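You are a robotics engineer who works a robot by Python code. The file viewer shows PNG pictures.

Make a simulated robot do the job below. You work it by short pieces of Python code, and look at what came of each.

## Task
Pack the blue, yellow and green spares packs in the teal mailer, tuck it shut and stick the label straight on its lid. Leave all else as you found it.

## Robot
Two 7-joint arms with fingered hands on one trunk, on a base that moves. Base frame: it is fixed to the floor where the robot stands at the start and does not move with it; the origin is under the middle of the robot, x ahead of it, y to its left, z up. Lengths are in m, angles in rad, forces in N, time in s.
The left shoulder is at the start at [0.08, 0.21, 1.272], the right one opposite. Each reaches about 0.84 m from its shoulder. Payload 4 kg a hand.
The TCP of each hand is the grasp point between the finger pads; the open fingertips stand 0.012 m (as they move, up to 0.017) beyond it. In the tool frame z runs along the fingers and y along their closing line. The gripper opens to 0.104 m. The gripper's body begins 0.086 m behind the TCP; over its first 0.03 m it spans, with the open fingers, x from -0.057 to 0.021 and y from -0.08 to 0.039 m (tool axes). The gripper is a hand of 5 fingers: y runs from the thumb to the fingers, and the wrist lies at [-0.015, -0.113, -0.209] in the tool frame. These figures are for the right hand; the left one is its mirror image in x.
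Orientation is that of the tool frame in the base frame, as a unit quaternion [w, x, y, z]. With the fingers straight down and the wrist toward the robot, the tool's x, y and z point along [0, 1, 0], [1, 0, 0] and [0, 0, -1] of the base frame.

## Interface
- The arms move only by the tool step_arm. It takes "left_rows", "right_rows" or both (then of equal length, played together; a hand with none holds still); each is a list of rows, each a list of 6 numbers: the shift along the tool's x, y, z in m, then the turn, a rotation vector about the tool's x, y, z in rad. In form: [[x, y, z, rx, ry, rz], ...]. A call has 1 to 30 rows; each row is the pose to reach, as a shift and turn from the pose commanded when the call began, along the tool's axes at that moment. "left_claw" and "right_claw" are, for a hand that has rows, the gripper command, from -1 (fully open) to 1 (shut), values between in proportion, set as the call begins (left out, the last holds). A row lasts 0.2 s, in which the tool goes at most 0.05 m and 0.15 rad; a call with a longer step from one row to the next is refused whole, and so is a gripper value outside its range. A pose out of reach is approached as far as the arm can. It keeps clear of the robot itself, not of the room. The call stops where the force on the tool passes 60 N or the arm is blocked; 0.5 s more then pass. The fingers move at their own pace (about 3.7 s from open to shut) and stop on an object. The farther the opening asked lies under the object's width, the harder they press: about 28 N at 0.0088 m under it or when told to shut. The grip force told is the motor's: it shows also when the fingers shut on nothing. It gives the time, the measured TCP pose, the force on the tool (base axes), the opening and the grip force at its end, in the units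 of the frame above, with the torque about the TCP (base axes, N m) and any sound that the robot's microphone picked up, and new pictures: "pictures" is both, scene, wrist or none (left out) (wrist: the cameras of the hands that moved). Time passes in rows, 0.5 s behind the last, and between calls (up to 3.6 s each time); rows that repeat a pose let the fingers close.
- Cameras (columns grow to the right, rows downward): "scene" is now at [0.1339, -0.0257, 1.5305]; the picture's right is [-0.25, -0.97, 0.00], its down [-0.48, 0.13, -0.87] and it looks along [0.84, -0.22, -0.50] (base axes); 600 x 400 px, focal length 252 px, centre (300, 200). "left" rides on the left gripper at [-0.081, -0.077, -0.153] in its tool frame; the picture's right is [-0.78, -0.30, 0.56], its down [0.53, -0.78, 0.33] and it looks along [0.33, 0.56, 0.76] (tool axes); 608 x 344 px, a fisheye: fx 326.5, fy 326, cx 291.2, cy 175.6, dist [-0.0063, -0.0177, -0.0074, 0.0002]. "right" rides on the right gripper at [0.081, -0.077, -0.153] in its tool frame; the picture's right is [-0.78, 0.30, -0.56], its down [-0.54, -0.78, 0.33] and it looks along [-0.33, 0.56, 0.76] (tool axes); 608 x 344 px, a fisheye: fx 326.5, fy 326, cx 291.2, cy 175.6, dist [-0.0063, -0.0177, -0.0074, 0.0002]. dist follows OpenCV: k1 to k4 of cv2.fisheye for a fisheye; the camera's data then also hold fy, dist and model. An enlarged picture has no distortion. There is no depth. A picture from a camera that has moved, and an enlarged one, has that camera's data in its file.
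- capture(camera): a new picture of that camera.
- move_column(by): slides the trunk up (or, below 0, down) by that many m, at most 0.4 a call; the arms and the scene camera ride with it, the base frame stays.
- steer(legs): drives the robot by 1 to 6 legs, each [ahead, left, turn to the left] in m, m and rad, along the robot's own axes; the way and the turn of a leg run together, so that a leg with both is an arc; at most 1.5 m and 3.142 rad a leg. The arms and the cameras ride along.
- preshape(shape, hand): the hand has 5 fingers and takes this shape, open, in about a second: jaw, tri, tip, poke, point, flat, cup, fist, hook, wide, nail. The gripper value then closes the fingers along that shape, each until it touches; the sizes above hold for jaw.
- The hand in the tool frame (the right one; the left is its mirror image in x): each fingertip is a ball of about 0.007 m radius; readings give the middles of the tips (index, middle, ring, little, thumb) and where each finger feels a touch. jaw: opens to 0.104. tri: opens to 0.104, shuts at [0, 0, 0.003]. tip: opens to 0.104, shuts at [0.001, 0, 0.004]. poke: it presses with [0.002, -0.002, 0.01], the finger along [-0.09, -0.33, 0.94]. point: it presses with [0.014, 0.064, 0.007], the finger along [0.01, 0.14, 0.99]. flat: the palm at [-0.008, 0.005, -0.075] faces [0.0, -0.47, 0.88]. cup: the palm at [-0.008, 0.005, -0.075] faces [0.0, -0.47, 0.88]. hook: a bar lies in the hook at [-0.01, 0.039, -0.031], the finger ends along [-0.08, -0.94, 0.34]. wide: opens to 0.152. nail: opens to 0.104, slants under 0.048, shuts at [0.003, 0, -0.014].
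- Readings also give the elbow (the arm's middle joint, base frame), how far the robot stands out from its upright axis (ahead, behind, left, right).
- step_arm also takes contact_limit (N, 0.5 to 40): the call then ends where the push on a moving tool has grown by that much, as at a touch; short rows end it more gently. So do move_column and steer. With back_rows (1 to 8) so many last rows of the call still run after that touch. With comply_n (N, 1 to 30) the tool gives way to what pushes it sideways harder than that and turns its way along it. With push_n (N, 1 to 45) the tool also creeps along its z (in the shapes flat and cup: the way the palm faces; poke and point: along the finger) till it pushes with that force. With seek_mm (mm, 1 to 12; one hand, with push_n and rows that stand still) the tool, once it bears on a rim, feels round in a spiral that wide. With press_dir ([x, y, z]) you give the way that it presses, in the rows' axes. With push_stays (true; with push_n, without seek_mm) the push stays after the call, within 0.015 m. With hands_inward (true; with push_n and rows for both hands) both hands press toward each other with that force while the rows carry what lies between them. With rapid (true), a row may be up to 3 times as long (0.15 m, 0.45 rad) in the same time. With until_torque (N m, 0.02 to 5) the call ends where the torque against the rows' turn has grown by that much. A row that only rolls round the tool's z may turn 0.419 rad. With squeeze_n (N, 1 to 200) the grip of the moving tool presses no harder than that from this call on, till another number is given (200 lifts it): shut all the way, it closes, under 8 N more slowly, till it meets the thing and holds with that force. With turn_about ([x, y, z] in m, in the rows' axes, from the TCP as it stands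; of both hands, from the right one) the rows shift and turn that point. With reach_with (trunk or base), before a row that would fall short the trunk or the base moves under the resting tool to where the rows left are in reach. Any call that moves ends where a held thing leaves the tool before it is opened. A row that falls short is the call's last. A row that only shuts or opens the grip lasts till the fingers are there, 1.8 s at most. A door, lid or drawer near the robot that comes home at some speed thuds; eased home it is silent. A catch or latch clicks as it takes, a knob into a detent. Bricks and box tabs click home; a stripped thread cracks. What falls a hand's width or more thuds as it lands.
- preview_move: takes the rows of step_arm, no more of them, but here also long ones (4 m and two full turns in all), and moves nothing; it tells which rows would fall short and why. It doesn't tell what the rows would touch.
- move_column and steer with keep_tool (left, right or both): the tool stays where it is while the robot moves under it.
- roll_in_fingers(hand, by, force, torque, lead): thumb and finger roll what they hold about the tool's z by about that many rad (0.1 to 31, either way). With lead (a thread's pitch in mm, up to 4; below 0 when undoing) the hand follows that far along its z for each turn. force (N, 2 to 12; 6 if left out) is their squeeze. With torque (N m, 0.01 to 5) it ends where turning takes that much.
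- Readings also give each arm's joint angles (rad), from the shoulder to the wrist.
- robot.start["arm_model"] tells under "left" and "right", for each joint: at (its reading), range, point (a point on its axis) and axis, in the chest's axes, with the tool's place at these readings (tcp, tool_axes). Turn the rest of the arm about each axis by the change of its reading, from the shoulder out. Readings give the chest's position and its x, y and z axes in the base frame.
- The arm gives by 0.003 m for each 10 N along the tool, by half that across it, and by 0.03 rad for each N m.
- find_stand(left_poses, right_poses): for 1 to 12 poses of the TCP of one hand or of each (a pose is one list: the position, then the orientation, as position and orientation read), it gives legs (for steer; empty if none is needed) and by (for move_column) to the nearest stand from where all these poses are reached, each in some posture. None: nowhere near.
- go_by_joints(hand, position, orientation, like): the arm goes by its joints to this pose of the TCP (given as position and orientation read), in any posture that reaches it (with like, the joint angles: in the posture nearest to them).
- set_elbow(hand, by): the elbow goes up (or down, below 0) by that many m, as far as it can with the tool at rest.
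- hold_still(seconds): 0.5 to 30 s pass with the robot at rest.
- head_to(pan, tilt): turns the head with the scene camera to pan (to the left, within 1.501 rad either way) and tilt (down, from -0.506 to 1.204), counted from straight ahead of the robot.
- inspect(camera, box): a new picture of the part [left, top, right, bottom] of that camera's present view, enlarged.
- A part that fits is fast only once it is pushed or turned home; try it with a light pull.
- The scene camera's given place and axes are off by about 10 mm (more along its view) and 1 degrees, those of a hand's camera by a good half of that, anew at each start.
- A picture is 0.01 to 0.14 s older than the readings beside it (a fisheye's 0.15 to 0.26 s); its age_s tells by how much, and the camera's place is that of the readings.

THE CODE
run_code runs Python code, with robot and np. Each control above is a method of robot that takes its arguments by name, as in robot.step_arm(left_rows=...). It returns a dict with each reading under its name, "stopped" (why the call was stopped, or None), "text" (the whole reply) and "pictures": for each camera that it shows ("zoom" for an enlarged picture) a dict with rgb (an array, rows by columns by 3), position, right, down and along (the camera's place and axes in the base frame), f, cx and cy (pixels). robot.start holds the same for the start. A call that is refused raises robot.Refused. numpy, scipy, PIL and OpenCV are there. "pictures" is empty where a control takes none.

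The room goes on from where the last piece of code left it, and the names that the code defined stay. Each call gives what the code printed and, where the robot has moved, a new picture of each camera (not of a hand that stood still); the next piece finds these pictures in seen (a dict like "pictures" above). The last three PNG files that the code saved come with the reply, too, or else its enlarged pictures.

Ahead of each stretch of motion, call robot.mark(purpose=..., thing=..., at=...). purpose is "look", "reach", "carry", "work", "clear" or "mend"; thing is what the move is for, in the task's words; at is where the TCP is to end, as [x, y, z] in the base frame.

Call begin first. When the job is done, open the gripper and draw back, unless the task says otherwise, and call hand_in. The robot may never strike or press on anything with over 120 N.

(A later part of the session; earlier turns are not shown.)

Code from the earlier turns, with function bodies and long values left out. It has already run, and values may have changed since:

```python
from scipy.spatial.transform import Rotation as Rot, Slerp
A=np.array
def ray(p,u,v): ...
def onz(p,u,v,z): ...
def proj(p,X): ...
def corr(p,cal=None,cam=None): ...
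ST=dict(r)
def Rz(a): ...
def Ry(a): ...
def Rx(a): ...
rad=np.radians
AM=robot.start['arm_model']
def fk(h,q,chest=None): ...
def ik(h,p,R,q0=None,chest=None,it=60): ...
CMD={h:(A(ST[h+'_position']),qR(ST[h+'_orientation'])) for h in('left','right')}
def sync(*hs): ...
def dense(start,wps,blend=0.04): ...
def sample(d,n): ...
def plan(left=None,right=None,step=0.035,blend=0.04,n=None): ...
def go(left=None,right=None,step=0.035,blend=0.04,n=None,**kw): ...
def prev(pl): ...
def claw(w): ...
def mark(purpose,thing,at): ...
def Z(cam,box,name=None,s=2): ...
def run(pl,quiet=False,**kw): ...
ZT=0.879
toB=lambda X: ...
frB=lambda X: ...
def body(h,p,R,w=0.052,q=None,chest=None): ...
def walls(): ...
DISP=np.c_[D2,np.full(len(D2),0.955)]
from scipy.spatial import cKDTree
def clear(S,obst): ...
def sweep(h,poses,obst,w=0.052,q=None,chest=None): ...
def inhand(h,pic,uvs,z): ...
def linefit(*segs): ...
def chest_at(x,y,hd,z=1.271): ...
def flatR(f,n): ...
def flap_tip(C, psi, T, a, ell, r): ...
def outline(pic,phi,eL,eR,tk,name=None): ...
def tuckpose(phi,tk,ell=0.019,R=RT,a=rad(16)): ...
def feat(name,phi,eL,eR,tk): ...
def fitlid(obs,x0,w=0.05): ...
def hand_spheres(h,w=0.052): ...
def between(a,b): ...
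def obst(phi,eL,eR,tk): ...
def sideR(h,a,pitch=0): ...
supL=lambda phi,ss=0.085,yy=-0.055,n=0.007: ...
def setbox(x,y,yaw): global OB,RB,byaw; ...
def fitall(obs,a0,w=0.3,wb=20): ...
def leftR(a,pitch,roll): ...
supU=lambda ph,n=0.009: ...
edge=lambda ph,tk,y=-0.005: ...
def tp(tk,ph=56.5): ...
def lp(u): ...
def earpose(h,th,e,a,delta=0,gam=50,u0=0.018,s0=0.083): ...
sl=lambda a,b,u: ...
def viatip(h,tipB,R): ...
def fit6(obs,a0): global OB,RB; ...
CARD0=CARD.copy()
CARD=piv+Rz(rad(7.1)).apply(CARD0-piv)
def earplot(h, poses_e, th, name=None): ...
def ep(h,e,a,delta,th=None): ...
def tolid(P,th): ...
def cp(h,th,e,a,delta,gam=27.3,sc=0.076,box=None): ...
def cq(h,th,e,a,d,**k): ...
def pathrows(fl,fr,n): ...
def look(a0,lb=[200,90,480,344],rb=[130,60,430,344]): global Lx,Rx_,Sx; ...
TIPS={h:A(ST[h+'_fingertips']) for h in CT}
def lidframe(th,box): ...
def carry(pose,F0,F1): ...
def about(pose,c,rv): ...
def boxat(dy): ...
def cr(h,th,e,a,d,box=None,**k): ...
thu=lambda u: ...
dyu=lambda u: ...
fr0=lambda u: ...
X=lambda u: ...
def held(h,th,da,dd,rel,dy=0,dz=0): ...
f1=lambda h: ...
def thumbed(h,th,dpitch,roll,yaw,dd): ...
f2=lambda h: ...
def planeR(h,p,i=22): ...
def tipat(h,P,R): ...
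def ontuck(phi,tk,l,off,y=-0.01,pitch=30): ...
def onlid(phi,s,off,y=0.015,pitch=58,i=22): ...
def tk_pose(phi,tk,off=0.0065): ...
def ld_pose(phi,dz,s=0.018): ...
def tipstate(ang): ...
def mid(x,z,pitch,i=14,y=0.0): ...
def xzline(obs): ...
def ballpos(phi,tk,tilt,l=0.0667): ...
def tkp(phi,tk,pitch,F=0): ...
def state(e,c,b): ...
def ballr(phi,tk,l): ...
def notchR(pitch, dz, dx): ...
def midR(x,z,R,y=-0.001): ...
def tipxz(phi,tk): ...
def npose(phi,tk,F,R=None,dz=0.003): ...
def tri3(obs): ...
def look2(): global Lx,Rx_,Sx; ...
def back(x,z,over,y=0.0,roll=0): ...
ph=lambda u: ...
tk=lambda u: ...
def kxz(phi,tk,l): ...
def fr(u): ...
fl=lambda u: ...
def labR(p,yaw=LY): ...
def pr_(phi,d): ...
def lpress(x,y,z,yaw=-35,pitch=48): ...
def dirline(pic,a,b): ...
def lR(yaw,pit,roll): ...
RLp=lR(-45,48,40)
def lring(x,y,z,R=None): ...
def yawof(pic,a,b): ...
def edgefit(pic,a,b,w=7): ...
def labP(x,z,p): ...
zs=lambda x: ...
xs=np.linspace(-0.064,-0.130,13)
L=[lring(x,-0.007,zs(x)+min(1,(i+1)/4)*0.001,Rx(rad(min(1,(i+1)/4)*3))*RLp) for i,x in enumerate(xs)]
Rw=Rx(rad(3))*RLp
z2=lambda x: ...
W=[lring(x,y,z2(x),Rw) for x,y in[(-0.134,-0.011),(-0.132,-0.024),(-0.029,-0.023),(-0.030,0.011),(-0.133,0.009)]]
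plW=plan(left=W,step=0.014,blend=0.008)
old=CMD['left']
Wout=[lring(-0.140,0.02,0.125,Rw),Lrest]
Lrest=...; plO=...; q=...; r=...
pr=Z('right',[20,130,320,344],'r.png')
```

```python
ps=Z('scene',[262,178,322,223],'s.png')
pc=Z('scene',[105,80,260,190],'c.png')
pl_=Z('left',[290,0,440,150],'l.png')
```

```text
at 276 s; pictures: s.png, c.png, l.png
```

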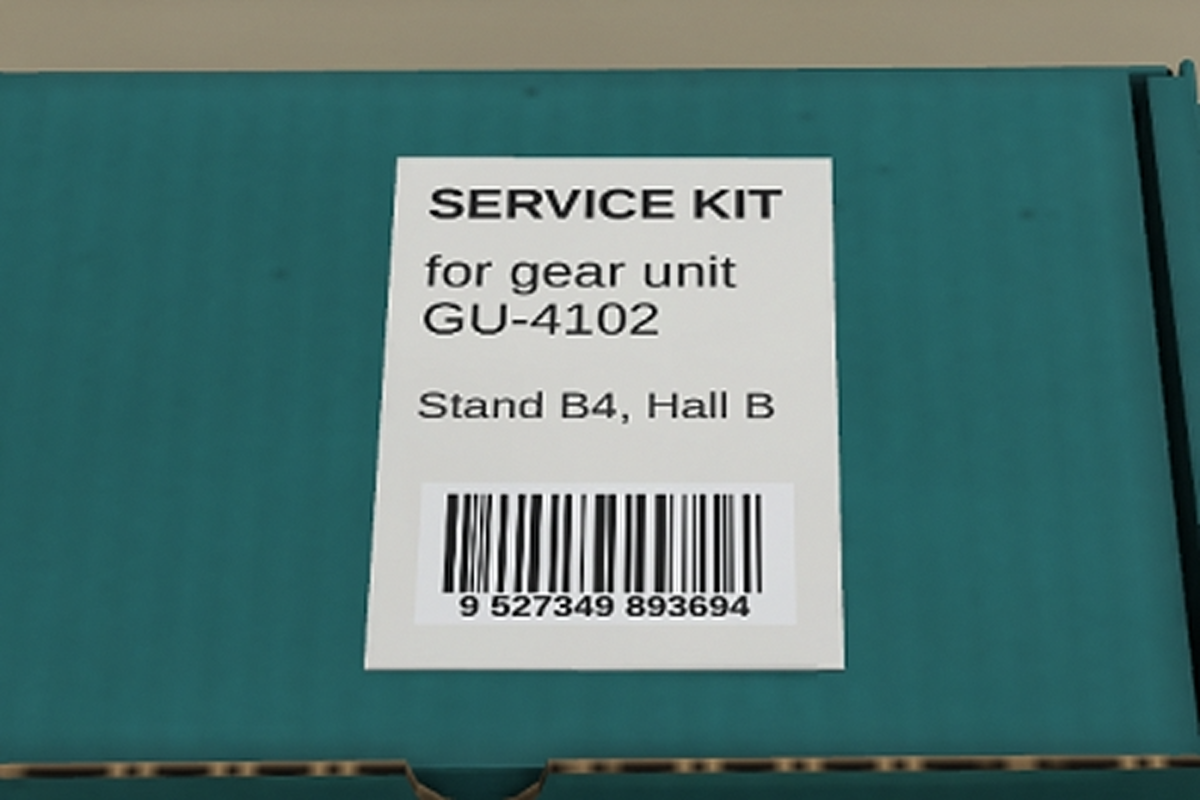

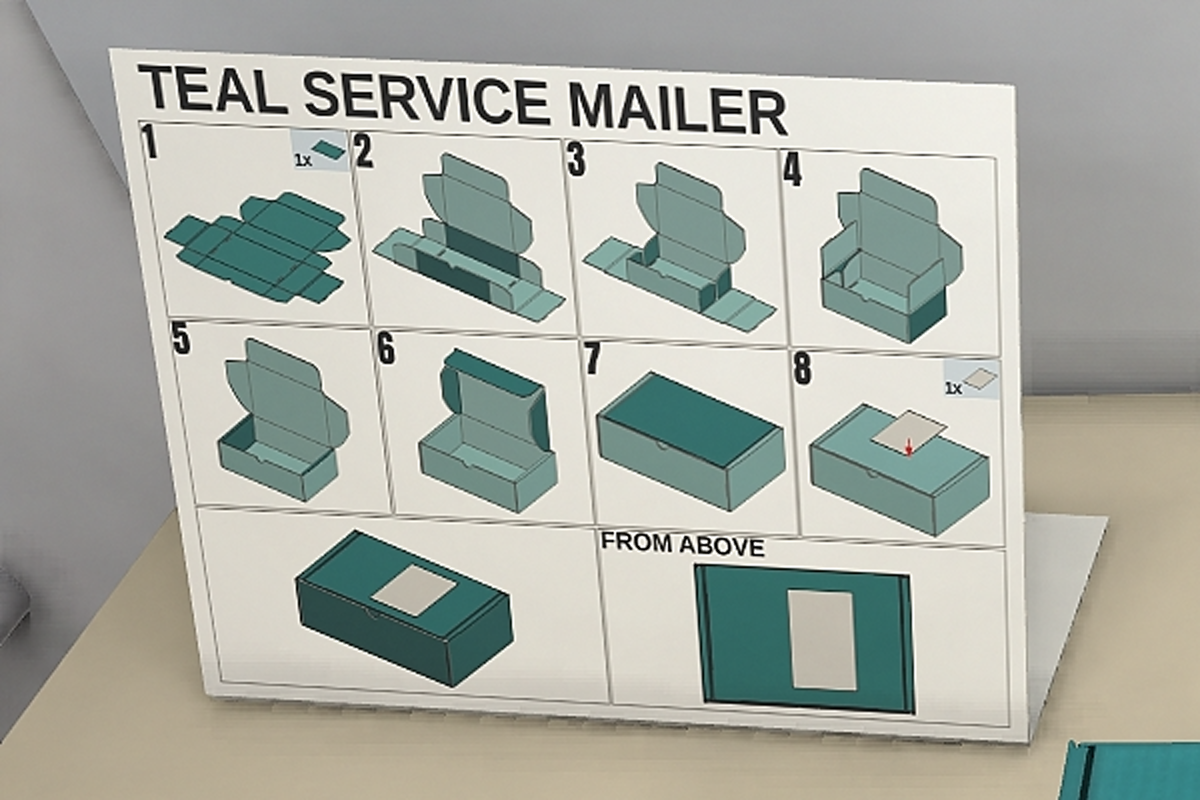

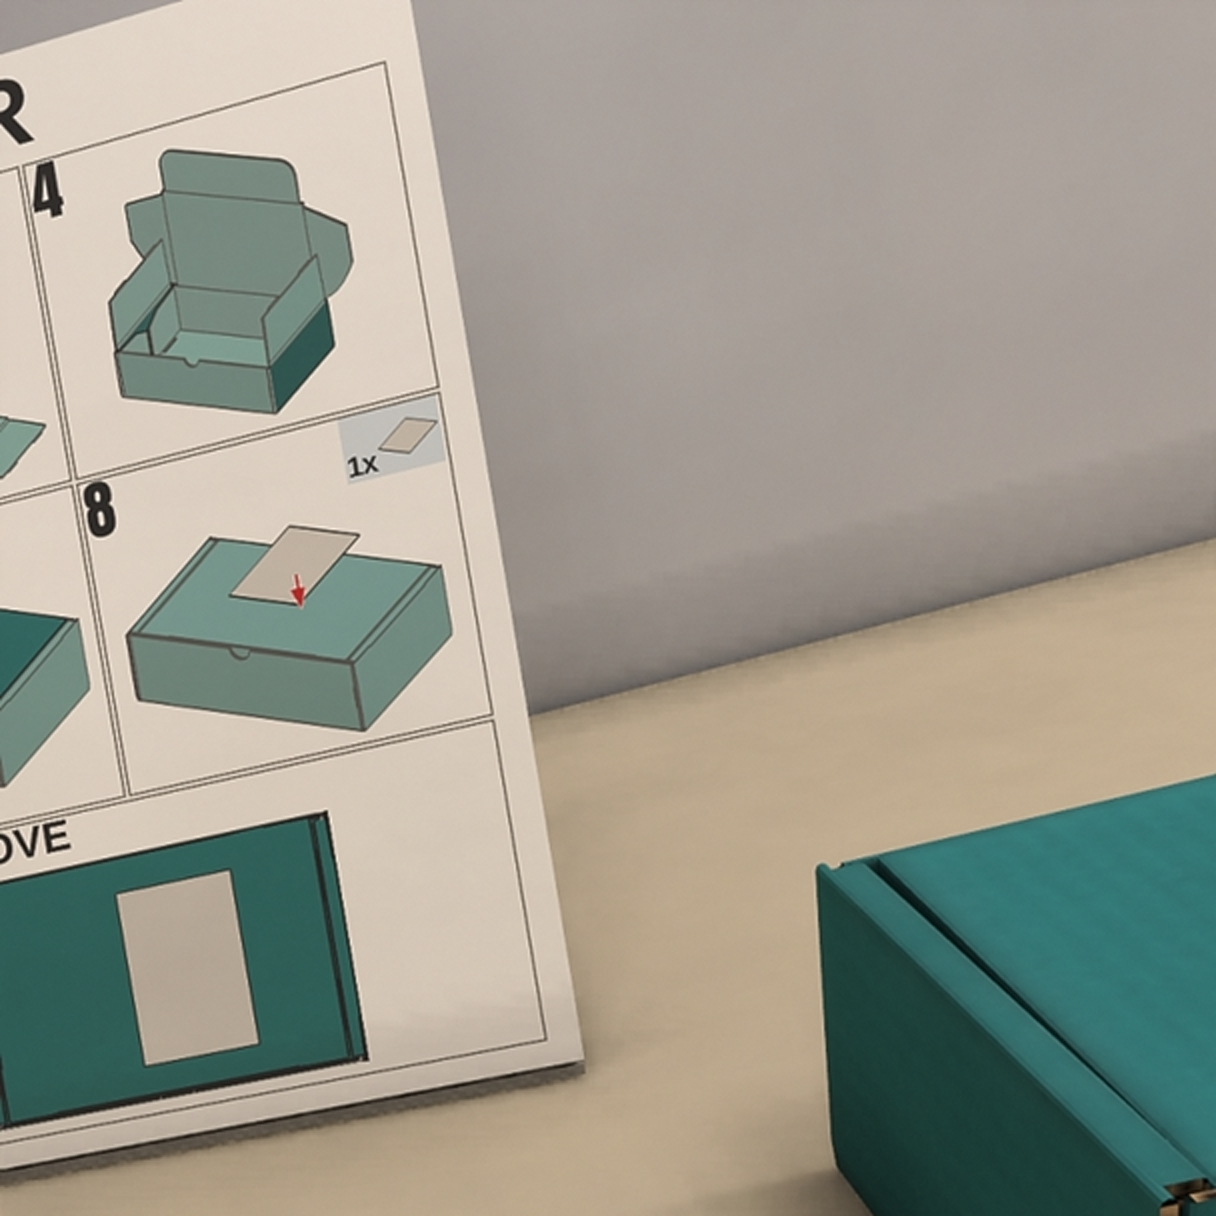

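```python
print('label',yawof(ps,(402,157),(828,157)),yawof(ps,(370,668),(840,669)),'hinge',yawof(ps,(10,73),(1120,67)))
print('RB',tri3([(pc,1029,740),(pl_,583,1060)]),onz(corr(pc),1029,743,ZT),'LB',onz(corr(pc),207,696,ZT),'base',onz(corr(pc),1109,517,ZT+0.003))
print('TR',tri3([(pc,1015,85),(pr,812,86)]))
print(CARD.shape,CARD[[0,49,-50,-1]],CARD0[[0,49,-50,-1]])
```

```text
label -0.44 -0.68 hinge 0.03
RB (array([1.0038, 0.246 , 0.8862]), [0.0001, 0.0001]) [1.0092 0.2479 0.879 ] LB [1.0475 0.6697 0.879 ] base [1.1939 0.229  0.882 ]
TR (array([1.15  , 0.2327, 1.1455]), [0.0015, 0.0015])
(2000, 3) [[1.0087 0.2472 0.8805]
 [1.0501 0.6745 0.879 ]
 [1.1555 0.2323 1.1451]
 [1.1969 0.6596 1.1436]] [[0.9563 0.2555 0.8805]
 [1.0503 0.6744 0.879 ]
 [1.1002 0.2225 1.1451]
 [1.1941 0.6414 1.1436]]
at 276 s; pictures: none, as the robot has not moved
```

```python
cb=A([1.005,0.246,0.884]);cu=A([1.152,0.2326,1.145])-cb;cw=A([0.0964,0.9953,0]);cw/=np.linalg.norm(cw);cu-=cw*(cu@cw);cu/=np.linalg.norm(cu);cn=np.cross(cw,cu)
RC=Rot.from_matrix(np.stack([cu,cn,cw],1))
def cardP(s,d,tilt=0,turn=0,off=0):return cb+cu*s+cw*d+cn*(0.0015+off),RC*Ry(rad(-tilt))*Rx(rad(-turn))
gx,gy=np.meshgrid(np.arange(-0.157,0.001,0.006),np.arange(-0.1245,0.125,0.006))
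TOP=A([frB([x,y,0.0765]) for x,y in zip(gx.ravel(),gy.ravel())])
cp=A(ST['chest position']);CA=A(ST['chest axes']).T
print(AM['right']['range'])
for d in(0.12,0.16,0.20):
  for tilt,turn in((0,0),(10,0),(10,15),(0,15)):
    ch=(cp+CA[:,0]*d,CA);P=cardP(0.12,0.02,tilt,turn)
    p0,R0=CMD['right'];s0=(p0+CA[:,0]*d+A([0,0,0.0]),R0)
    poses=sample(dense(s0,[cardP(0.13,-0.05,tilt,turn),P],0.03),14)
    print(d,tilt,turn,end=' ');sweep('right',poses,dict(top=TOP,disp=DISP,card=CARD),0.05,A(ST['right_joint angles']),ch)
ch=(cp+CA[:,0]*0.2,CA)
sweep('left',[(CMD['left'][0]+CA[:,0]*0.2,CMD['left'][1])],dict(top=TOP,card=CARD0),'flat',A(ST['left_joint angles']),ch)
sweep('right',[(CMD['right'][0]+CA[:,0]*0.2,CMD['right'][1])],dict(top=TOP,disp=DISP),0.017,A(ST['right_joint angles']),ch)
print(ST['stands out'])
```

```text
[[-1.8675, 1.8675], [-1.15192, 2.16421], [-2.56563, 2.56563], [0.03491, 2.56563], [-2.86234, 2.86234], [-2.00713, 2.00713], [-3.00197, 3.00197]]
0.12 0 0 right ik err 0.3264 q [ 1.8575 -1.0329 -1.4716  0.9891  0.273  -0.9721  0.4615] {'top': (0.0011, 0), 'disp': (0.1255, 10), 'card': (0.0203, 13), 'table': (0.0384, 13), 'wall': (0.2318, 13)}
0.12 10 0 right ik err 0.3795 q [ 1.8575 -1.1126 -1.4375  1.049  -0.0244 -1.1712  0.4375] {'top': (0.0011, 0), 'disp': (0.1324, 1), 'card': (0.0202, 13), 'table': (0.0449, 13), 'wall': (0.2288, 13)}
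0.12 10 15 right ik err 0.1813 q [ 1.8575 -1.0079 -1.7535  1.0321  2.8523  0.5379 -2.1922] {'top': (0.0007, 1), 'disp': (0.1324, 1), 'card': (0.0176, 13), 'table': (0.0499, 13), 'wall': (0.2345, 13)}
0.12 0 15 right ik err 0.1988 q [ 1.8575 -1.1419 -1.4205  0.9749  2.8523  0.4158 -2.4217] {'top': (0.0004, 1), 'disp': (0.1316, 1), 'card': (0.0162, 13), 'table': (0.0443, 13), 'wall': (0.2362, 13)}
0.16 0 0 right ik err 0.2659 q [ 1.8575 -0.9053 -1.6703  1.0162  0.4061 -0.901   0.5611] {'top': (-0.0025, 11), 'disp': (0.1073, 7), 'card': (0.0203, 13), 'table': (0.0384, 13), 'wall': (0.2318, 13)}
0.16 10 0 right ik err 0.2821 q [ 1.8575 -1.1341 -1.3795  1.0844 -0.0569 -1.0295  0.3783] {'top': (-0.0014, 0), 'disp': (0.127, 7), 'card': (0.0202, 13), 'table': (0.0449, 13), 'wall': (0.2288, 13)}
0.16 10 15 right ik err 0.2068 q [ 1.8575 -0.9737 -1.7814  1.0521 -0.1799 -0.6043  0.889 ] {'top': (-0.0017, 0), 'disp': (0.1313, 0), 'card': (0.0176, 13), 'table': (0.0499, 13), 'wall': (0.2345, 13)}
0.16 0 15 right ik err 0.1295 q [ 1.8575 -1.1172 -1.5463  1.0333  2.8523  0.408  -2.2775] {'top': (-0.0018, 0), 'disp': (0.1311, 0), 'card': (0.0162, 13), 'table': (0.0443, 13), 'wall': (0.2362, 13)}
0.2 0 0 right ik err 0.1969 q [ 1.8575 -1.0392 -1.4022  1.064   0.2814 -0.9172  0.3456] {'top': (-0.0021, 0), 'disp': (0.1011, 8), 'card': (0.0203, 13), 'table': (0.0384, 13), 'wall': (0.2318, 13)}
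0.2 10 0 right ik err 0.2374 q [ 1.8575 -1.104  -1.4112  1.1055  0.0111 -1.0508  0.3779] {'top': (-0.002, 0), 'disp': (0.1217, 7), 'card': (0.0202, 13), 'table': (0.0429, 0), 'wall': (0.2288, 13)}
0.2 10 15 right ik err 0.1405 q [ 1.8575 -0.9762 -1.7421  1.0771 -0.147  -0.6487  0.8212] {'top': (-0.0022, 0), 'disp': (0.1342, 0), 'card': (0.0176, 13), 'table': (0.0418, 0), 'wall': (0.2345, 13)}
0.2 0 15 right ik err 0.0963 q [ 1.8575 -1.0009 -1.7219  1.048   2.8523  0.4844 -2.0819] {'top': (-0.0022, 0), 'disp': (0.1327, 7), 'card': (0.0162, 13), 'table': (0.0413, 0), 'wall': (0.2362, 13)}
left ik err 0.0 q [ 0.7042 -0.0285  0.1784  2.0969  1.0016 -1.3881 -0.4496] {'top': (0.2064, 0), 'card': (0.1635, 0), 'table': (0.1705, 0), 'wall': (0.4319, 0)}
right ik err 0.0 q [ 0.2862 -0.3847 -0.8505  1.6908  0.6764  0.6582 -1.077 ] {'top': (0.008, 0), 'disp': (0.1238, 0), 'table': (0.0371, 0), 'wall': (0.4658, 0)}
[0.511, 0.27, 0.44, 0.289]
at 276 s; pictures: none, as the robot has not moved
```

```python
bx,by,bh=ST['robot x, y, heading']
def chest_at(x,y,h):
    D=Rz(h-bh);return (A([x,y,0])+D.apply(cp-A([bx,by,0])),D.as_matrix()@CA),(lambda P:(A([x,y,0])+D.apply(P[0]-A([bx,by,0])),D*P[1])),(lambda P:(A([bx,by,0])+D.inv().apply(P[0]-A([x,y,0])),D.inv()*P[1]))
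rg=A(AM['right']['range'])
def follow(poses,q,ch):
    em=0;mm=9
    for p,R in poses:
        q,e=ik('right',p,R,q,ch);em=max(em,e);mm=min(mm,np.minimum(q-rg[:,0],rg[:,1]-q).min())
    return q,em,mm
for tilt,turn in((12,0),(12,12)):
  for x,y,h in[(0.34,0.1,0.3),(0.34,0.1,0.5),(0.34,0.2,0.3),(0.38,0.1,0.3),(0.38,0.1,0.45),(0.38,0.2,0.3),(0.38,0.2,0.15),(0.40,0.25,0.03),(0.40,0.15,0.25),(0.36,0.08,0.6)]:
    ch,fw,bw=chest_at(x,y,h);P=cardP(0.13,0.02,tilt,turn);Pp=cardP(0.145,-0.06,tilt,turn)
    mid=(A([0.70,0.0,1.06]),sl(CMD['right'][1],bw(Pp)[1],0.7))
    q,e1,m1=follow(sample(dense(CMD['right'],[mid],0.03),10),A(ST['right_joint angles']),None)
    q,e2,m2=follow(sample(dense(fw(mid),[Pp,P],0.03),12),q,ch)
    print(tilt,turn,(x,y,h),round(e1,4),round(e2,4),round(m1,2),round(m2,2),q.round(2))
def pq(P):
    x,y,z,w=P[1].as_quat();return [float(v) for v in list(P[0])+[w,x,y,z]]
print(robot.find_stand(right_poses=[pq(cardP(0.13,0.02,12,0)),pq(cardP(0.145,-0.06,12,0))])['text'])
```

```text
12 0 (0.34, 0.1, 0.3) 0.0001 0.3695 0.01 0.01 [ 1.86 -0.62 -1.61  1.48  0.38 -1.38  0.86]
12 0 (0.34, 0.1, 0.5) 0.0001 0.1569 0.01 0.01 [ 0.73  0.88 -1.06  0.99  1.42 -0.56  1.12]
12 0 (0.34, 0.2, 0.3) 0.0001 0.1903 0.01 0.01 [ 0.61  0.93 -1.    0.86  1.64 -0.68  0.84]
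12 0 (0.38, 0.1, 0.3) 0.0001 0.3782 0.01 0.01 [ 1.86 -0.67 -1.48  1.51  0.4  -1.57  0.91]
12 0 (0.38, 0.1, 0.45) 0.0001 0.1901 0.01 0.01 [ 0.75  0.82 -1.13  1.15  1.25 -0.54  1.3 ]
12 0 (0.38, 0.2, 0.3) 0.0001 0.137 0.01 0.01 [ 0.74  0.84 -1.09  1.09  1.5  -0.66  1.  ]
12 0 (0.38, 0.2, 0.15) 0.0001 0.4222 0.01 0.01 [ 1.86 -0.56 -1.53  1.52  0.59 -1.59  0.97]
12 0 (0.4, 0.25, 0.03) 0.0002 0.4151 0.01 0.01 [ 1.86 -0.38 -1.79  1.54  0.84 -1.45  1.04]
12 0 (0.4, 0.15, 0.25) 0.0002 0.3551 0.01 0.01 [ 1.86 -0.41 -1.69  1.56  0.71 -1.54  1.11]
12 0 (0.36, 0.08, 0.6) 0.0002 0.0517 0.01 0.01 [ 0.91  0.8  -1.1   1.16  1.24 -0.57  1.28]
12 12 (0.34, 0.1, 0.3) 0.0001 0.3659 0.01 0.01 [ 1.86 -0.6  -1.72  1.48  0.24 -1.3   0.96]
12 12 (0.34, 0.1, 0.5) 0.0001 0.1366 0.01 0.01 [ 0.73  0.83 -1.08  1.16  0.74 -0.57  1.75]
12 12 (0.34, 0.2, 0.3) 0.0001 0.3756 0.01 0.01 [ 1.86 -0.39 -1.61  1.59  0.45 -1.3   1.  ]
12 12 (0.38, 0.1, 0.3) 0.0001 0.2735 0.01 0.01 [ 1.86 -0.72 -1.64  1.48  0.12 -1.12  0.81]
12 12 (0.38, 0.1, 0.45) 0.0002 0.2501 0.01 0.01 [ 1.86 -0.43 -1.63  1.6   0.31 -1.08  1.04]
12 12 (0.38, 0.2, 0.3) 0.0001 0.1436 0.01 0.01 [ 0.76  0.78 -1.13  1.28  0.91 -0.61  1.54]
12 12 (0.38, 0.2, 0.15) 0.0002 0.3663 0.01 0.01 [ 1.86 -0.47 -1.8   1.53  0.45 -1.04  0.92]
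12 12 (0.4, 0.25, 0.03) 0.0001 0.369 0.01 0.01 [ 1.86 -0.76 -1.52  1.51  0.27 -1.43  0.64]
12 12 (0.4, 0.15, 0.25) 0.0002 0.2787 0.01 0.01 [ 1.86 -0.72 -1.49  1.54  0.2  -1.24  0.73]
12 12 (0.36, 0.08, 0.6) 0.0002 0.0192 0.33 0.01 [ 0.69  1.67 -2.46  1.31  2.7   0.36  1.25]
legs: [[0.225, 0.075, 0.0]]
by: -0.1
at 276 s; pictures: scene
```

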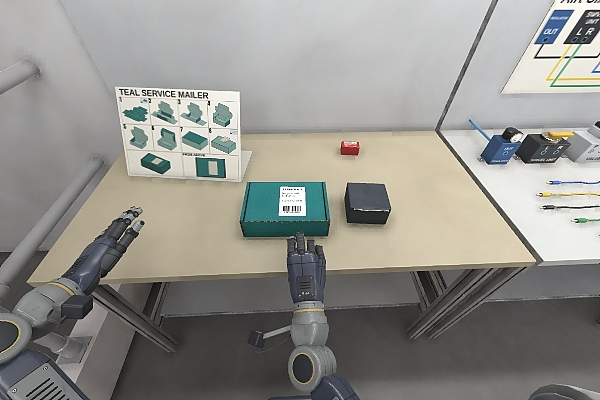

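```python
rng=np.random.default_rng(0)
def sols(h,P,ch,n=25):
    out=[];rg_=A(AM[h]['range'])
    for _ in range(n):
        q,e=ik(h,*P,rng.uniform(rg_[:,0],rg_[:,1])*0.6,ch,100)
        if e<5e-4:out.append((np.minimum(q-rg_[:,0],rg_[:,1]-q).min(),q))
    return out
q0=A(ST['right_joint angles']);print(q0,fk('right',q0)[2])
for tilt,turn in((10,0),(10,15),(0,20)):
  for x,y,h in[(0.40,0.1,0.03),(0.43,0.13,0.03),(0.38,0.1,0.3),(0.38,0.1,0.5),(0.40,0.2,0.2)]:
    ch,fw,bw=chest_at(x,y,h);P=cardP(0.13,0.02,tilt,turn);S=sols('right',P,ch)
    if S:
        S.sort(key=lambda s:np.abs(s[1]-q0).sum());q=S[0][1];pts=fk('right',q,ch)[2]
        print(tilt,turn,(x,y,h),len(S),q.round(2),'elbow',pts[3].round(2),'wrist',pts[5].round(3),np.linalg.norm(pts[5]-pts[1]).round(3))
    else:print(tilt,turn,(x,y,h),None)
```

```text
[ 0.286 -0.384 -0.853  1.691  0.674  0.661 -1.08 ] [[ 0.2957 -0.1589  1.341 ]
 [ 0.2958 -0.159   1.271 ]
 [ 0.2634 -0.1505  1.1875]
 [ 0.1719 -0.142   0.9977]
 [ 0.2558 -0.0918  1.0039]
 [ 0.423   0.022   0.9769]
 [ 0.4909  0.0255  0.994 ]]
10 0 (0.4, 0.1, 0.03) 18 [-0.03  0.92 -0.78  0.74 -1.76  0.52 -2.11] elbow [ 0.71 -0.11  1.08] wrist [0.964 0.06  1.071] 0.545
10 0 (0.43, 0.13, 0.03) 19 [ 0.14  0.81 -0.89  0.98  1.26 -0.55  1.17] elbow [ 0.72 -0.12  1.06] wrist [0.964 0.06  1.071] 0.51
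10 0 (0.38, 0.1, 0.3) 20 [ 0.34  0.75 -0.69  0.99  1.15 -0.63  1.13] elbow [ 0.71 -0.1   1.04] wrist [0.964 0.06  1.071] 0.509
10 0 (0.38, 0.1, 0.5) 22 [ 0.39  0.54 -0.23  1.2   0.91 -0.85  1.03] elbow [ 0.69 -0.04  1.  ] wrist [0.964 0.06  1.071] 0.473
10 0 (0.4, 0.2, 0.2) 16 [ 0.43  0.67 -0.63  1.1   1.21 -0.8   0.96] elbow [ 0.68 -0.04  1.03] wrist [0.964 0.06  1.071] 0.491
10 15 (0.4, 0.1, 0.03) 24 [-0.06  0.85 -0.8   0.95 -2.65  0.54 -1.28] elbow [ 0.7  -0.1   1.06] wrist [0.921 0.101 1.09 ] 0.515
10 15 (0.43, 0.13, 0.03) 18 [ 0.24  0.95 -1.34  1.17 -2.66  0.5  -0.85] elbow [ 0.75 -0.15  1.09] wrist [0.921 0.101 1.09 ] 0.478
10 15 (0.38, 0.1, 0.3) 16 [ 0.35  0.72 -0.83  1.18 -2.7   0.63 -1.28] elbow [ 0.7  -0.1   1.04] wrist [0.921 0.101 1.09 ] 0.477
10 15 (0.38, 0.1, 0.5) 16 [ 0.32  0.47 -0.28  1.37  0.38 -0.78  1.51] elbow [ 0.67 -0.03  1.  ] wrist [0.921 0.101 1.09 ] 0.439
10 15 (0.4, 0.2, 0.2) 21 [ 0.51  0.63 -0.87  1.32 -2.48  0.69 -1.57] elbow [ 0.67 -0.06  1.02] wrist [0.921 0.101 1.09 ] 0.45
0 20 (0.4, 0.1, 0.03) 13 [ 0.07  1.18 -1.7   0.99  0.06 -0.46 -2.99] elbow [ 0.76 -0.14  1.16] wrist [0.895 0.118 1.071] 0.509
0 20 (0.43, 0.13, 0.03) 17 [ 0.22  1.14 -1.73  1.21 -0.01 -0.54 -2.99] elbow [ 0.78 -0.15  1.15] wrist [0.895 0.118 1.071] 0.472
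0 20 (0.38, 0.1, 0.3) 20 [ 0.28  0.63 -0.78  1.21  0.09 -0.57  2.24] elbow [ 0.68 -0.09  1.02] wrist [0.895 0.118 1.071] 0.47
0 20 (0.38, 0.1, 0.5) 13 [ 0.36  0.41 -0.42  1.41  0.14 -0.64  1.9 ] elbow [ 0.65 -0.04  0.99] wrist [0.895 0.118 1.071] 0.432
0 20 (0.4, 0.2, 0.2) 18 [ 0.42  0.5  -0.73  1.37 -2.76  0.6  -1.33] elbow [ 0.64 -0.03  1.  ] wrist [0.895 0.118 1.071] 0.44
at 276 s; pictures: none, as the robot has not moved
```

```python
STAND=(0.40,0.11,0.18)
ch,fw,bw=chest_at(*STAND)
Pp=cardP(0.15,-0.06,12,4);P=cardP(0.135,0.02,12,4)
S=sols('right',Pp,ch,60)
S.sort(key=lambda s:np.abs(s[1]-q0).sum())
for m,q in S[:6]:print(round(m,2),q.round(2),fk('right',q,ch)[2][3].round(2))
qP=[q for m,q in S if q[5]>0][0];print(qP)
JP=[fk('right',q0+(qP-q0)*t)[:2] for t in np.linspace(0,1,13)]
for p,R in JP:print(p.round(3),R.as_matrix()[:,2].round(2),R.as_matrix()[:,1].round(2))
print('rot total',sum((JP[i+1][1]*JP[i][1].inv()).magnitude() for i in range(12)),(JP[-1][1]*JP[0][1].inv()).magnitude())
# straight Cartesian alternative
poses=sample(dense(CMD['right'],[bw(Pp)],0.03),24);q=q0
for p,R in poses:
    q,e=ik('right',p,R,q);print(round(e,4),q.round(2))
```

```text
0.79 [ 0.42  0.72 -0.73  1.16 -2.08  0.77 -1.96] [ 0.69 -0.14  1.04]
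0.74 [ 0.38  0.7  -0.64  1.16 -2.12  0.81 -1.99] [ 0.69 -0.13  1.03]
1.13 [ 0.33  0.68 -0.54  1.16  0.99 -0.84  1.13] [ 0.69 -0.12  1.03]
1.13 [ 0.33  0.68 -0.54  1.16  0.99 -0.84  1.13] [ 0.69 -0.12  1.03]
1.13 [ 0.28  0.66 -0.45  1.16  0.95 -0.87  1.1 ] [ 0.68 -0.11  1.02]
1.13 [ 0.39  0.71 -0.67  1.16  1.04 -0.8   1.16] [ 0.69 -0.13  1.03]
[ 0.4238  0.7243 -0.7345  1.1608 -2.0768  0.772  -1.959 ]
[0.659 0.046 0.999] [ 0.92 -0.   -0.39] [0.39 0.09 0.92]
[0.679 0.047 1.03 ] [ 0.98 -0.1  -0.19] [0.21 0.37 0.91]
[0.694 0.054 1.058] [ 0.99 -0.15  0.04] [0.06 0.62 0.78]
[0.705 0.065 1.081] [ 0.95 -0.14  0.28] [-0.05  0.82  0.57]
[0.714 0.079 1.097] [ 0.86 -0.06  0.5 ] [-0.1   0.95  0.29]
[0.722 0.094 1.104] [0.74 0.07 0.67] [-0.08  1.   -0.02]
[0.731 0.107 1.103] [0.59 0.25 0.77] [-0.    0.95 -0.31]
[0.744 0.116 1.093] [0.44 0.45 0.78] [ 0.13  0.83 -0.55]
[0.762 0.118 1.077] [0.31 0.64 0.7 ] [ 0.29  0.64 -0.71]
[0.786 0.11  1.058] [0.21 0.81 0.54] [ 0.46  0.4  -0.79]
[0.816 0.091 1.038] [0.16 0.94 0.32] [ 0.62  0.16 -0.77]
[0.851 0.059 1.022] [0.15 0.99 0.06] [ 0.75 -0.08 -0.66]
[0.888 0.015 1.014] [ 0.2   0.96 -0.21] [ 0.83 -0.28 -0.48]
rot total 4.263739189894766 2.029024971435301
0.0002 [ 0.3  -0.38 -0.86  1.7   0.7   0.64 -1.08]
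0.0 [ 0.36 -0.38 -0.89  1.72  0.77  0.58 -1.09]
0.0 [ 0.45 -0.38 -0.94  1.75  0.87  0.5  -1.12]
0.0001 [ 0.56 -0.39 -1.    1.77  0.99  0.41 -1.18]
0.0 [ 0.72 -0.43 -1.08  1.79  1.11  0.3  -1.26]
0.0 [ 0.93 -0.53 -1.14  1.81  1.23  0.13 -1.39]
0.0 [ 1.22 -0.8  -1.12  1.82  1.19 -0.19 -1.53]
0.0 [ 1.4  -0.98 -1.09  1.83  0.98 -0.39 -1.43]
0.0001 [ 1.53 -1.08 -1.08  1.83  0.8  -0.51 -1.32]
0.0002 [ 1.63 -1.14 -1.09  1.82  0.65 -0.59 -1.18]
0.0 [ 1.69 -1.14 -1.14  1.81  0.49 -0.64 -0.97]
0.0 [ 1.76 -1.14 -1.18  1.79  0.36 -0.7  -0.81]
0.0 [ 1.83 -1.14 -1.22  1.76  0.25 -0.76 -0.65]
0.0001 [ 1.86 -0.97 -1.39  1.72  0.16 -0.8  -0.28]
0.0214 [ 1.86 -0.66 -1.66  1.7   0.13 -0.81  0.22]
0.0469 [ 1.86 -0.72 -1.61  1.68  0.13 -0.87  0.22]
0.0914 [ 1.86 -0.88 -1.45  1.66  0.13 -0.99  0.08]
0.1162 [ 1.86 -0.92 -1.41  1.65  0.1  -1.05  0.12]
0.1902 [ 1.86 -0.62 -1.66  1.62  0.29 -1.19  0.52]
0.1748 [ 1.86 -0.69 -1.6   1.61  0.23 -1.17  0.52]
0.2558 [ 1.86 -0.67 -1.52  1.59  0.35 -1.4   0.64]
0.2975 [ 1.86 -0.65 -1.51  1.6   0.4  -1.52  0.79]
0.3219 [ 1.86 -0.63 -1.51  1.59  0.44 -1.59  0.88]
0.3311 [ 1.86 -0.63 -1.51  1.6   0.46 -1.61  0.91]
at 276 s; pictures: none, as the robot has not moved
```

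```python
Ppre=(Pp[0]+A([-0.07,-0.02,0.06]),Pp[1])
qP,e=ik('right',*bw(Ppre),[0.36,0.70,-0.62,1.16,1.02,-0.82,1.15]);print(qP,e,bw(Ppre)[0])
T={k:cKDTree(v) for k,v in dict(top=TOP,disp=DISP).items()};LB_=body('left',*CMD['left'],'flat',A(ST['left_joint angles']))
for t in np.linspace(0,1,11):
    q=q0+(qP-q0)*t;p,R,_,_=fk('right',q);S_=body('right',p,R,0.05,q)
    print(p.round(3),{k:round(float((t_.query(S_[:,:3])[0]-S_[:,3]).min()),3) for k,t_ in T.items()},'low',round((S_[:,2]-S_[:,3]).min(),3),'left',between(S_,LB_))
P=cardP(0.145,0.02,12,4);Pp=cardP(0.15,-0.05,12,4)
q=sweep('right',sample(dense(Ppre,[Pp,P],0.03),12),dict(top=TOP,disp=DISP,card=CARD),0.05,qP,ch)
piv=A([1.049,0.673,0]);DR=Rz(rad(-7.1));Pe=(piv+DR.apply(P[0]-piv),DR*P[1]);print(P[0],Pe[0])
q=sweep('right',[Pe],dict(top=TOP,disp=DISP,card=CARD0),0.05,q,ch)
sweep('left',[fw(CMD['left'])],dict(top=TOP,card=CARD0),'flat',A(ST['left_joint angles']),ch);print(fw(CMD['left'])[0])
```

```text
[ 0.5063  0.5695 -0.6459  1.5872  0.8607 -1.0446  1.3662] 3.191836377738355e-05 [0.8158 0.0054 1.0738]
[0.659 0.046 0.999] {'top': 0.11, 'disp': 0.187} low 0.917 left 0.1294
[0.687 0.063 0.999] {'top': 0.086, 'disp': 0.172} low 0.922 left 0.1534
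[0.711 0.076 1.001] {'top': 0.065, 'disp': 0.164} low 0.916 left 0.1812
[0.731 0.084 1.005] {'top': 0.052, 'disp': 0.154} low 0.912 left 0.2161
[0.748 0.086 1.01 ] {'top': 0.045, 'disp': 0.139} low 0.911 left 0.2459
[0.763 0.083 1.017] {'top': 0.041, 'disp': 0.123} low 0.909 left 0.2548
[0.776 0.075 1.026] {'top': 0.039, 'disp': 0.108} low 0.91 left 0.2669
[0.788 0.063 1.036] {'top': 0.039, 'disp': 0.095} low 0.914 left 0.2817
[0.799 0.047 1.048] {'top': 0.042, 'disp': 0.086} low 0.921 left 0.2987
[0.808 0.028 1.06 ] {'top': 0.048, 'disp': 0.08} low 0.93 left 0.2987
[0.816 0.005 1.074] {'top': 0.057, 'disp': 0.078} low 0.942 left 0.2987
right ik err 0.0001 q [ 0.1725  0.7779 -0.6465  1.0195  0.933  -0.6675  1.301 ] {'top': (0.0482, 11), 'disp': (0.0569, 8), 'card': (0.02, 11), 'table': (0.0634, 0), 'wall': (0.2181, 11)}
[1.0793 0.2589 1.0095] [1.0279 0.2583 1.0095]
right ik err 0.0 q [ 0.1914  0.5723 -0.6665  1.3407  0.4984 -0.711   1.6984] {'top': (0.0524, 0), 'disp': (0.0645, 0), 'card': (0.02, 0), 'table': (0.0631, 0), 'wall': (0.2728, 0)}
left ik err 0.0 q [ 0.7042 -0.0285  0.1784  2.0969  1.0016 -1.3881 -0.4496] {'top': (0.2767, 0), 'card': (0.2482, 0), 'table': (0.1708, 0), 'wall': (0.5025, 0)}
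[0.756  0.4903 1.02  ]
at 276 s; pictures: none, as the robot has not moved
```

```python
mark('mend','instruction card',Ppre[0])
v=pq(bw(Ppre))
r=robot.go_by_joints(hand='right',position=v[:3],orientation=v[3:],like=[float(a) for a in qP]);ST.clear();ST.update(r);sync('right')
print(r['t'],r['stopped'],r['right_position'],r['right_joint angles'],r['right_elbow'],r['chest position'])
S_=body('right',*CMD['right'],0.02,A(r['right_joint angles']));low=(S_[:,2]-S_[:,3]);print(low.min(),low[S_[:,0]>0.53].min())
if not r['stopped'] and low.min()>0.91 and low[S_[:,0]>0.53].min()>0.975:
    r=robot.steer(legs=[[0.19,0.045,0.15]]);ST.clear();ST.update(r);sync()
    print(r['t'],r['stopped'],r['robot x, y, heading'],r['right_position'],r['left_position'])
pr=Z('right',[150,60,450,344],'r.png')
```

```text
279.7 None [0.8161, 0.0055, 1.0743] [0.494, 0.56, -0.623, 1.6, 0.85, -1.061, 1.365] [0.4227, -0.2356, 1.0087] [0.2134, 0.0492, 1.27]
0.9396537027400542 1.0177487183360048
282.0 None [0.4004, 0.1117, 0.179] [1.0018, 0.16, 1.0732] [0.7531, 0.49, 1.0202]
at 282 s; pictures: scene, right, left, r.png
```

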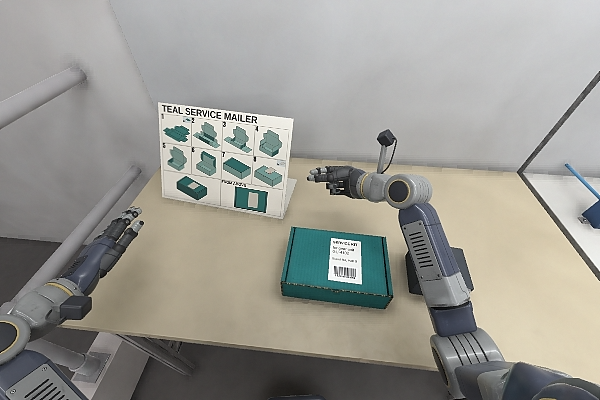

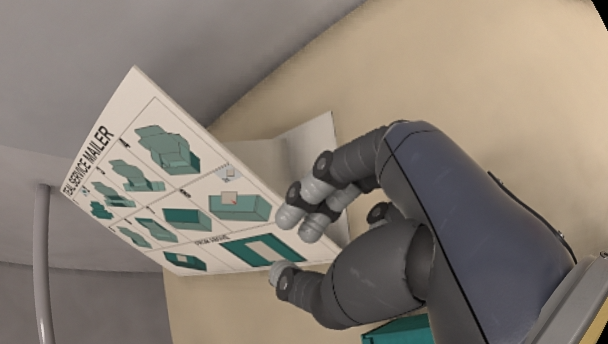

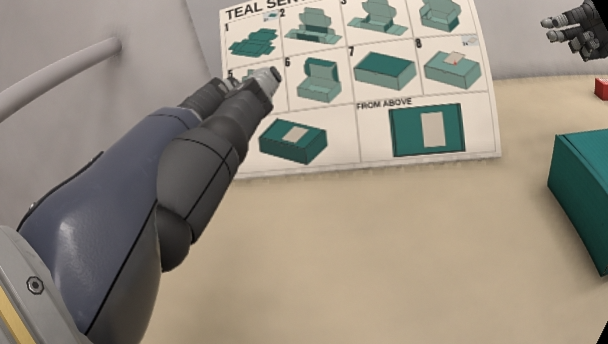

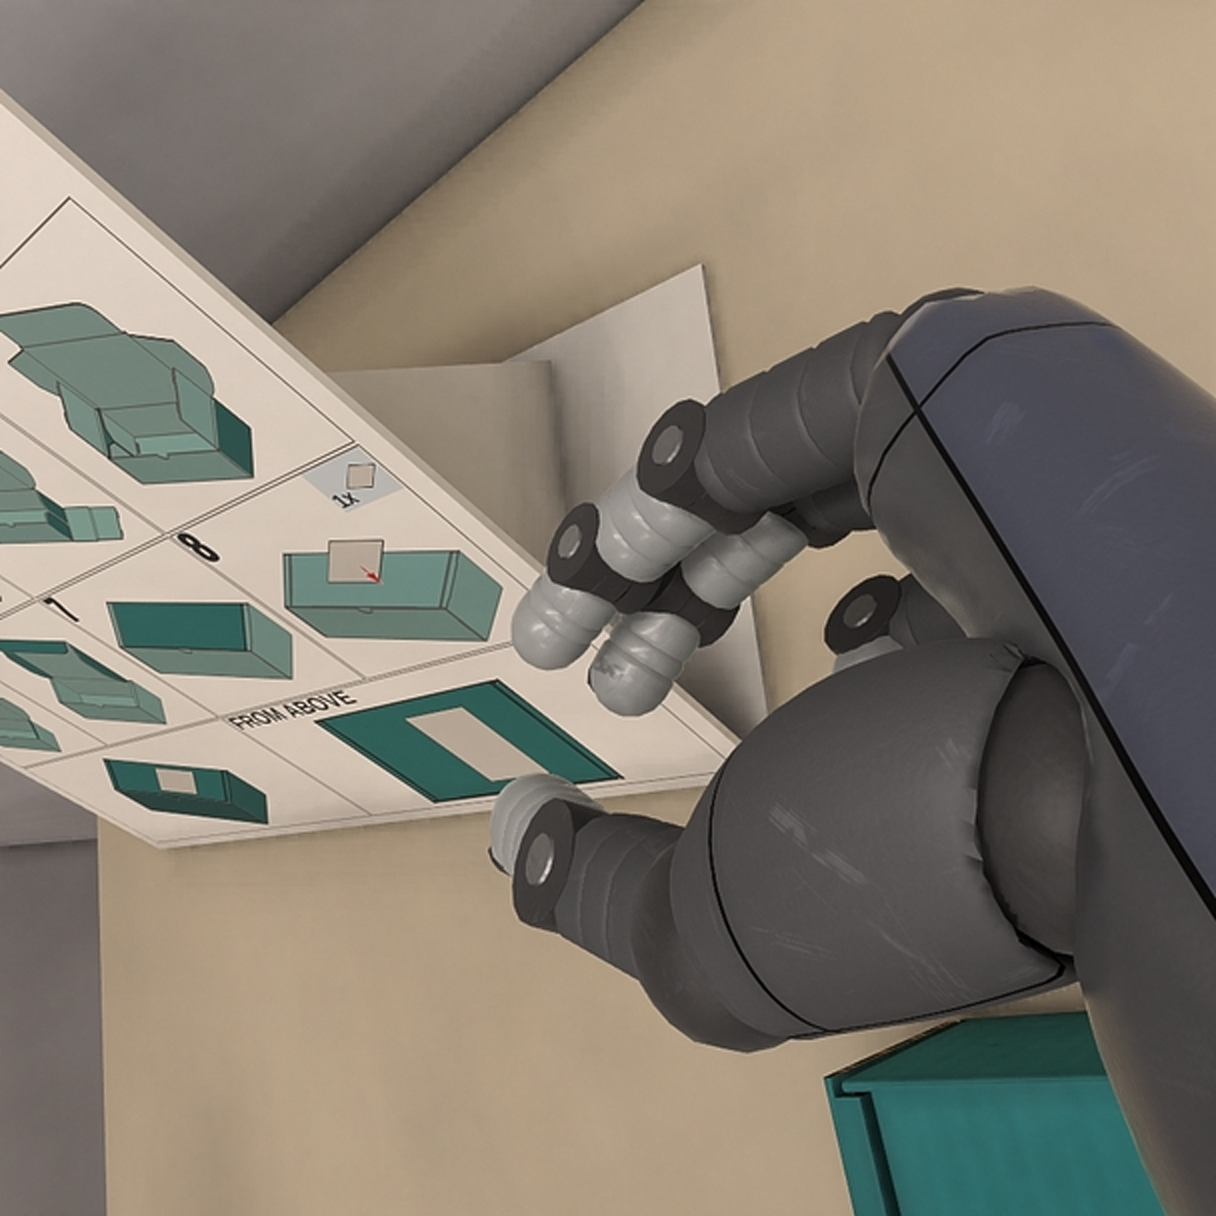

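```python
c=corr(pr)
for u,v in[(551,361),(560,500),(700,265)]:
    X=onz(c,u,v,ZT+0.003);print(X,'in from edge',(X-cb)@cw)
for u,v in[(0,110),(300,370),(520,570),(730,745)]:
    o,d=ray(c,u,v);t=((cb-o)@cw)/(d@cw);X=o+d*t;print('s',((X-cb)@cu).round(4),'n',((X-cb)@cn).round(4))
pc=Z('scene',[150,95,310,225],'c.png');print(proj(corr(pc),A([cb,cb+cu*0.2995])))
P=cardP(0.145,0.018,12,4);Pp=cardP(0.15,-0.045,12,4)
plA=plan(right=[Pp,P],step=0.02,blend=0.025);print(len(plA['right']));prev(plA)
```

```text
[1.1951 0.3148 0.882 ] in from edge 0.08676734341607102
[1.133  0.3231 0.882 ] in from edge 0.08903542032208915
[1.1974 0.2315 0.882 ] in from edge 0.004141721691375666
s 0.2916 n -0.0025
s 0.2097 n -0.0028
s 0.1283 n -0.0056
s 0.0275 n -0.0042
[[928.1846 763.8095]
 [993.1876 148.2004]]
11
every row is in reach
right fingertips at the last pose, as now bent (base frame): [[1.096, 0.26, 1.01], [1.087, 0.257, 0.995], [1.057, 0.199, 1.004], [1.05, 0.191, 0.996], [1.065, 0.262, 1.017]]
at 282 s; pictures: scene, c.png
```

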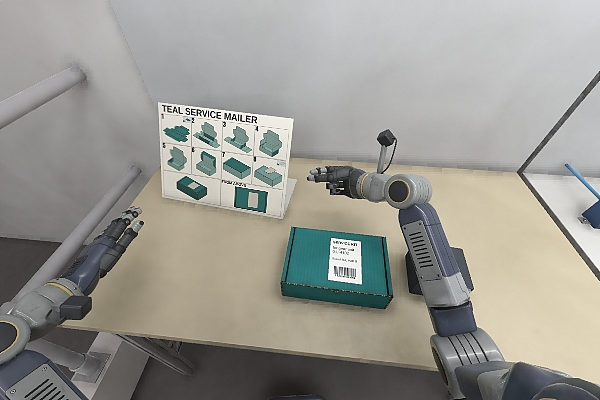

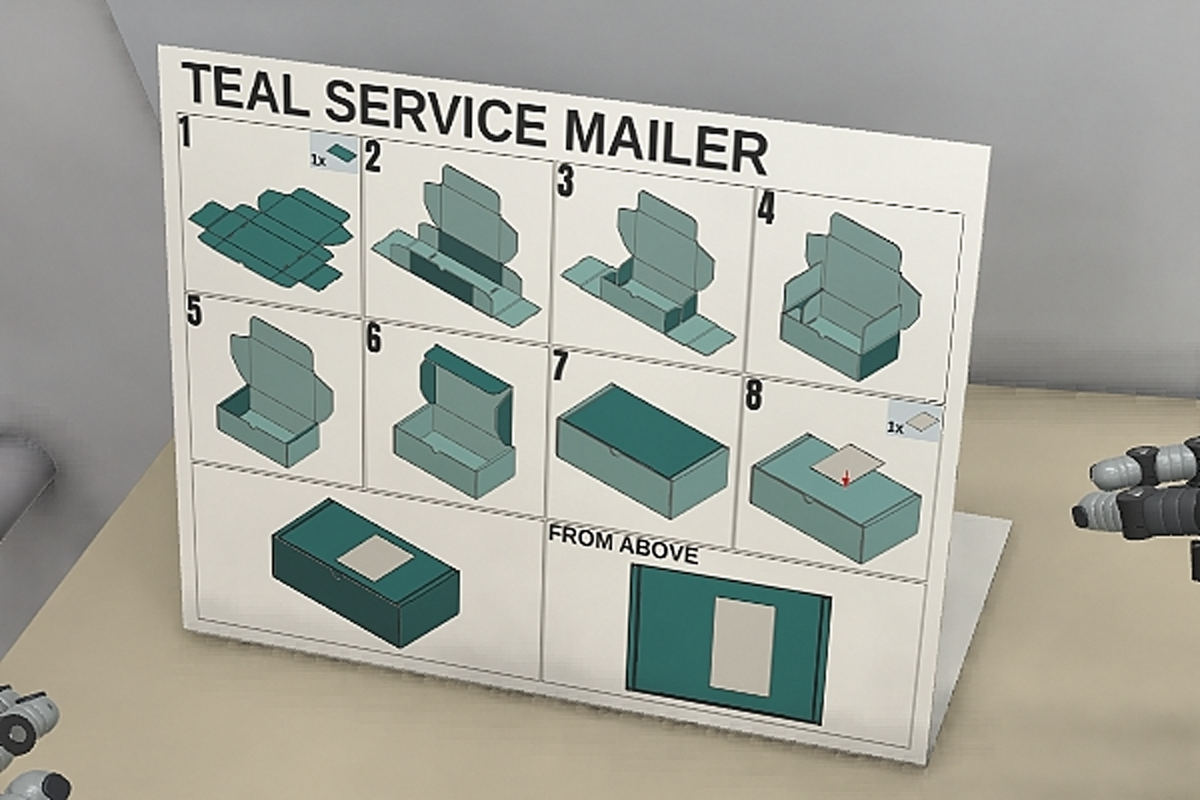

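```python
P=cardP(0.14,0.02,12,4,-0.001);Pp=cardP(0.148,-0.045,12,4,-0.001)
mark('mend','instruction card',P[0])
r=go(right=[Pp,P],step=0.02,blend=0.025,right_claw=claw(0.036));print(r['right_fingertips'])
pr=Z('right',[200,130,400,330],'r.png')
```

```text
t 284.5 stopped: None [] chest [0.3995, 0.1128, 1.2702]
  right [1.0763 0.2602 1.0067] err [0.0003 0.001  0.0011] rot [-0.0015  0.0022 -0.    ] F [-0.8, 0.8, -0.5] T [0.04, 0.01, 0.02] w 0.036 grip 0.0 q [0.168, 0.761, -0.628, 1.038, 0.913, -0.675, 1.3] touch None
[[0.0095, 0.0254, 0.0041], [-0.0091, 0.0247, 0.0039], [-0.0258, -0.0066, -0.0559], [-0.0371, -0.0084, -0.0619], [-0.0013, -0.0266, 0.0025]]
at 285 s; pictures: scene, right, r.png
```

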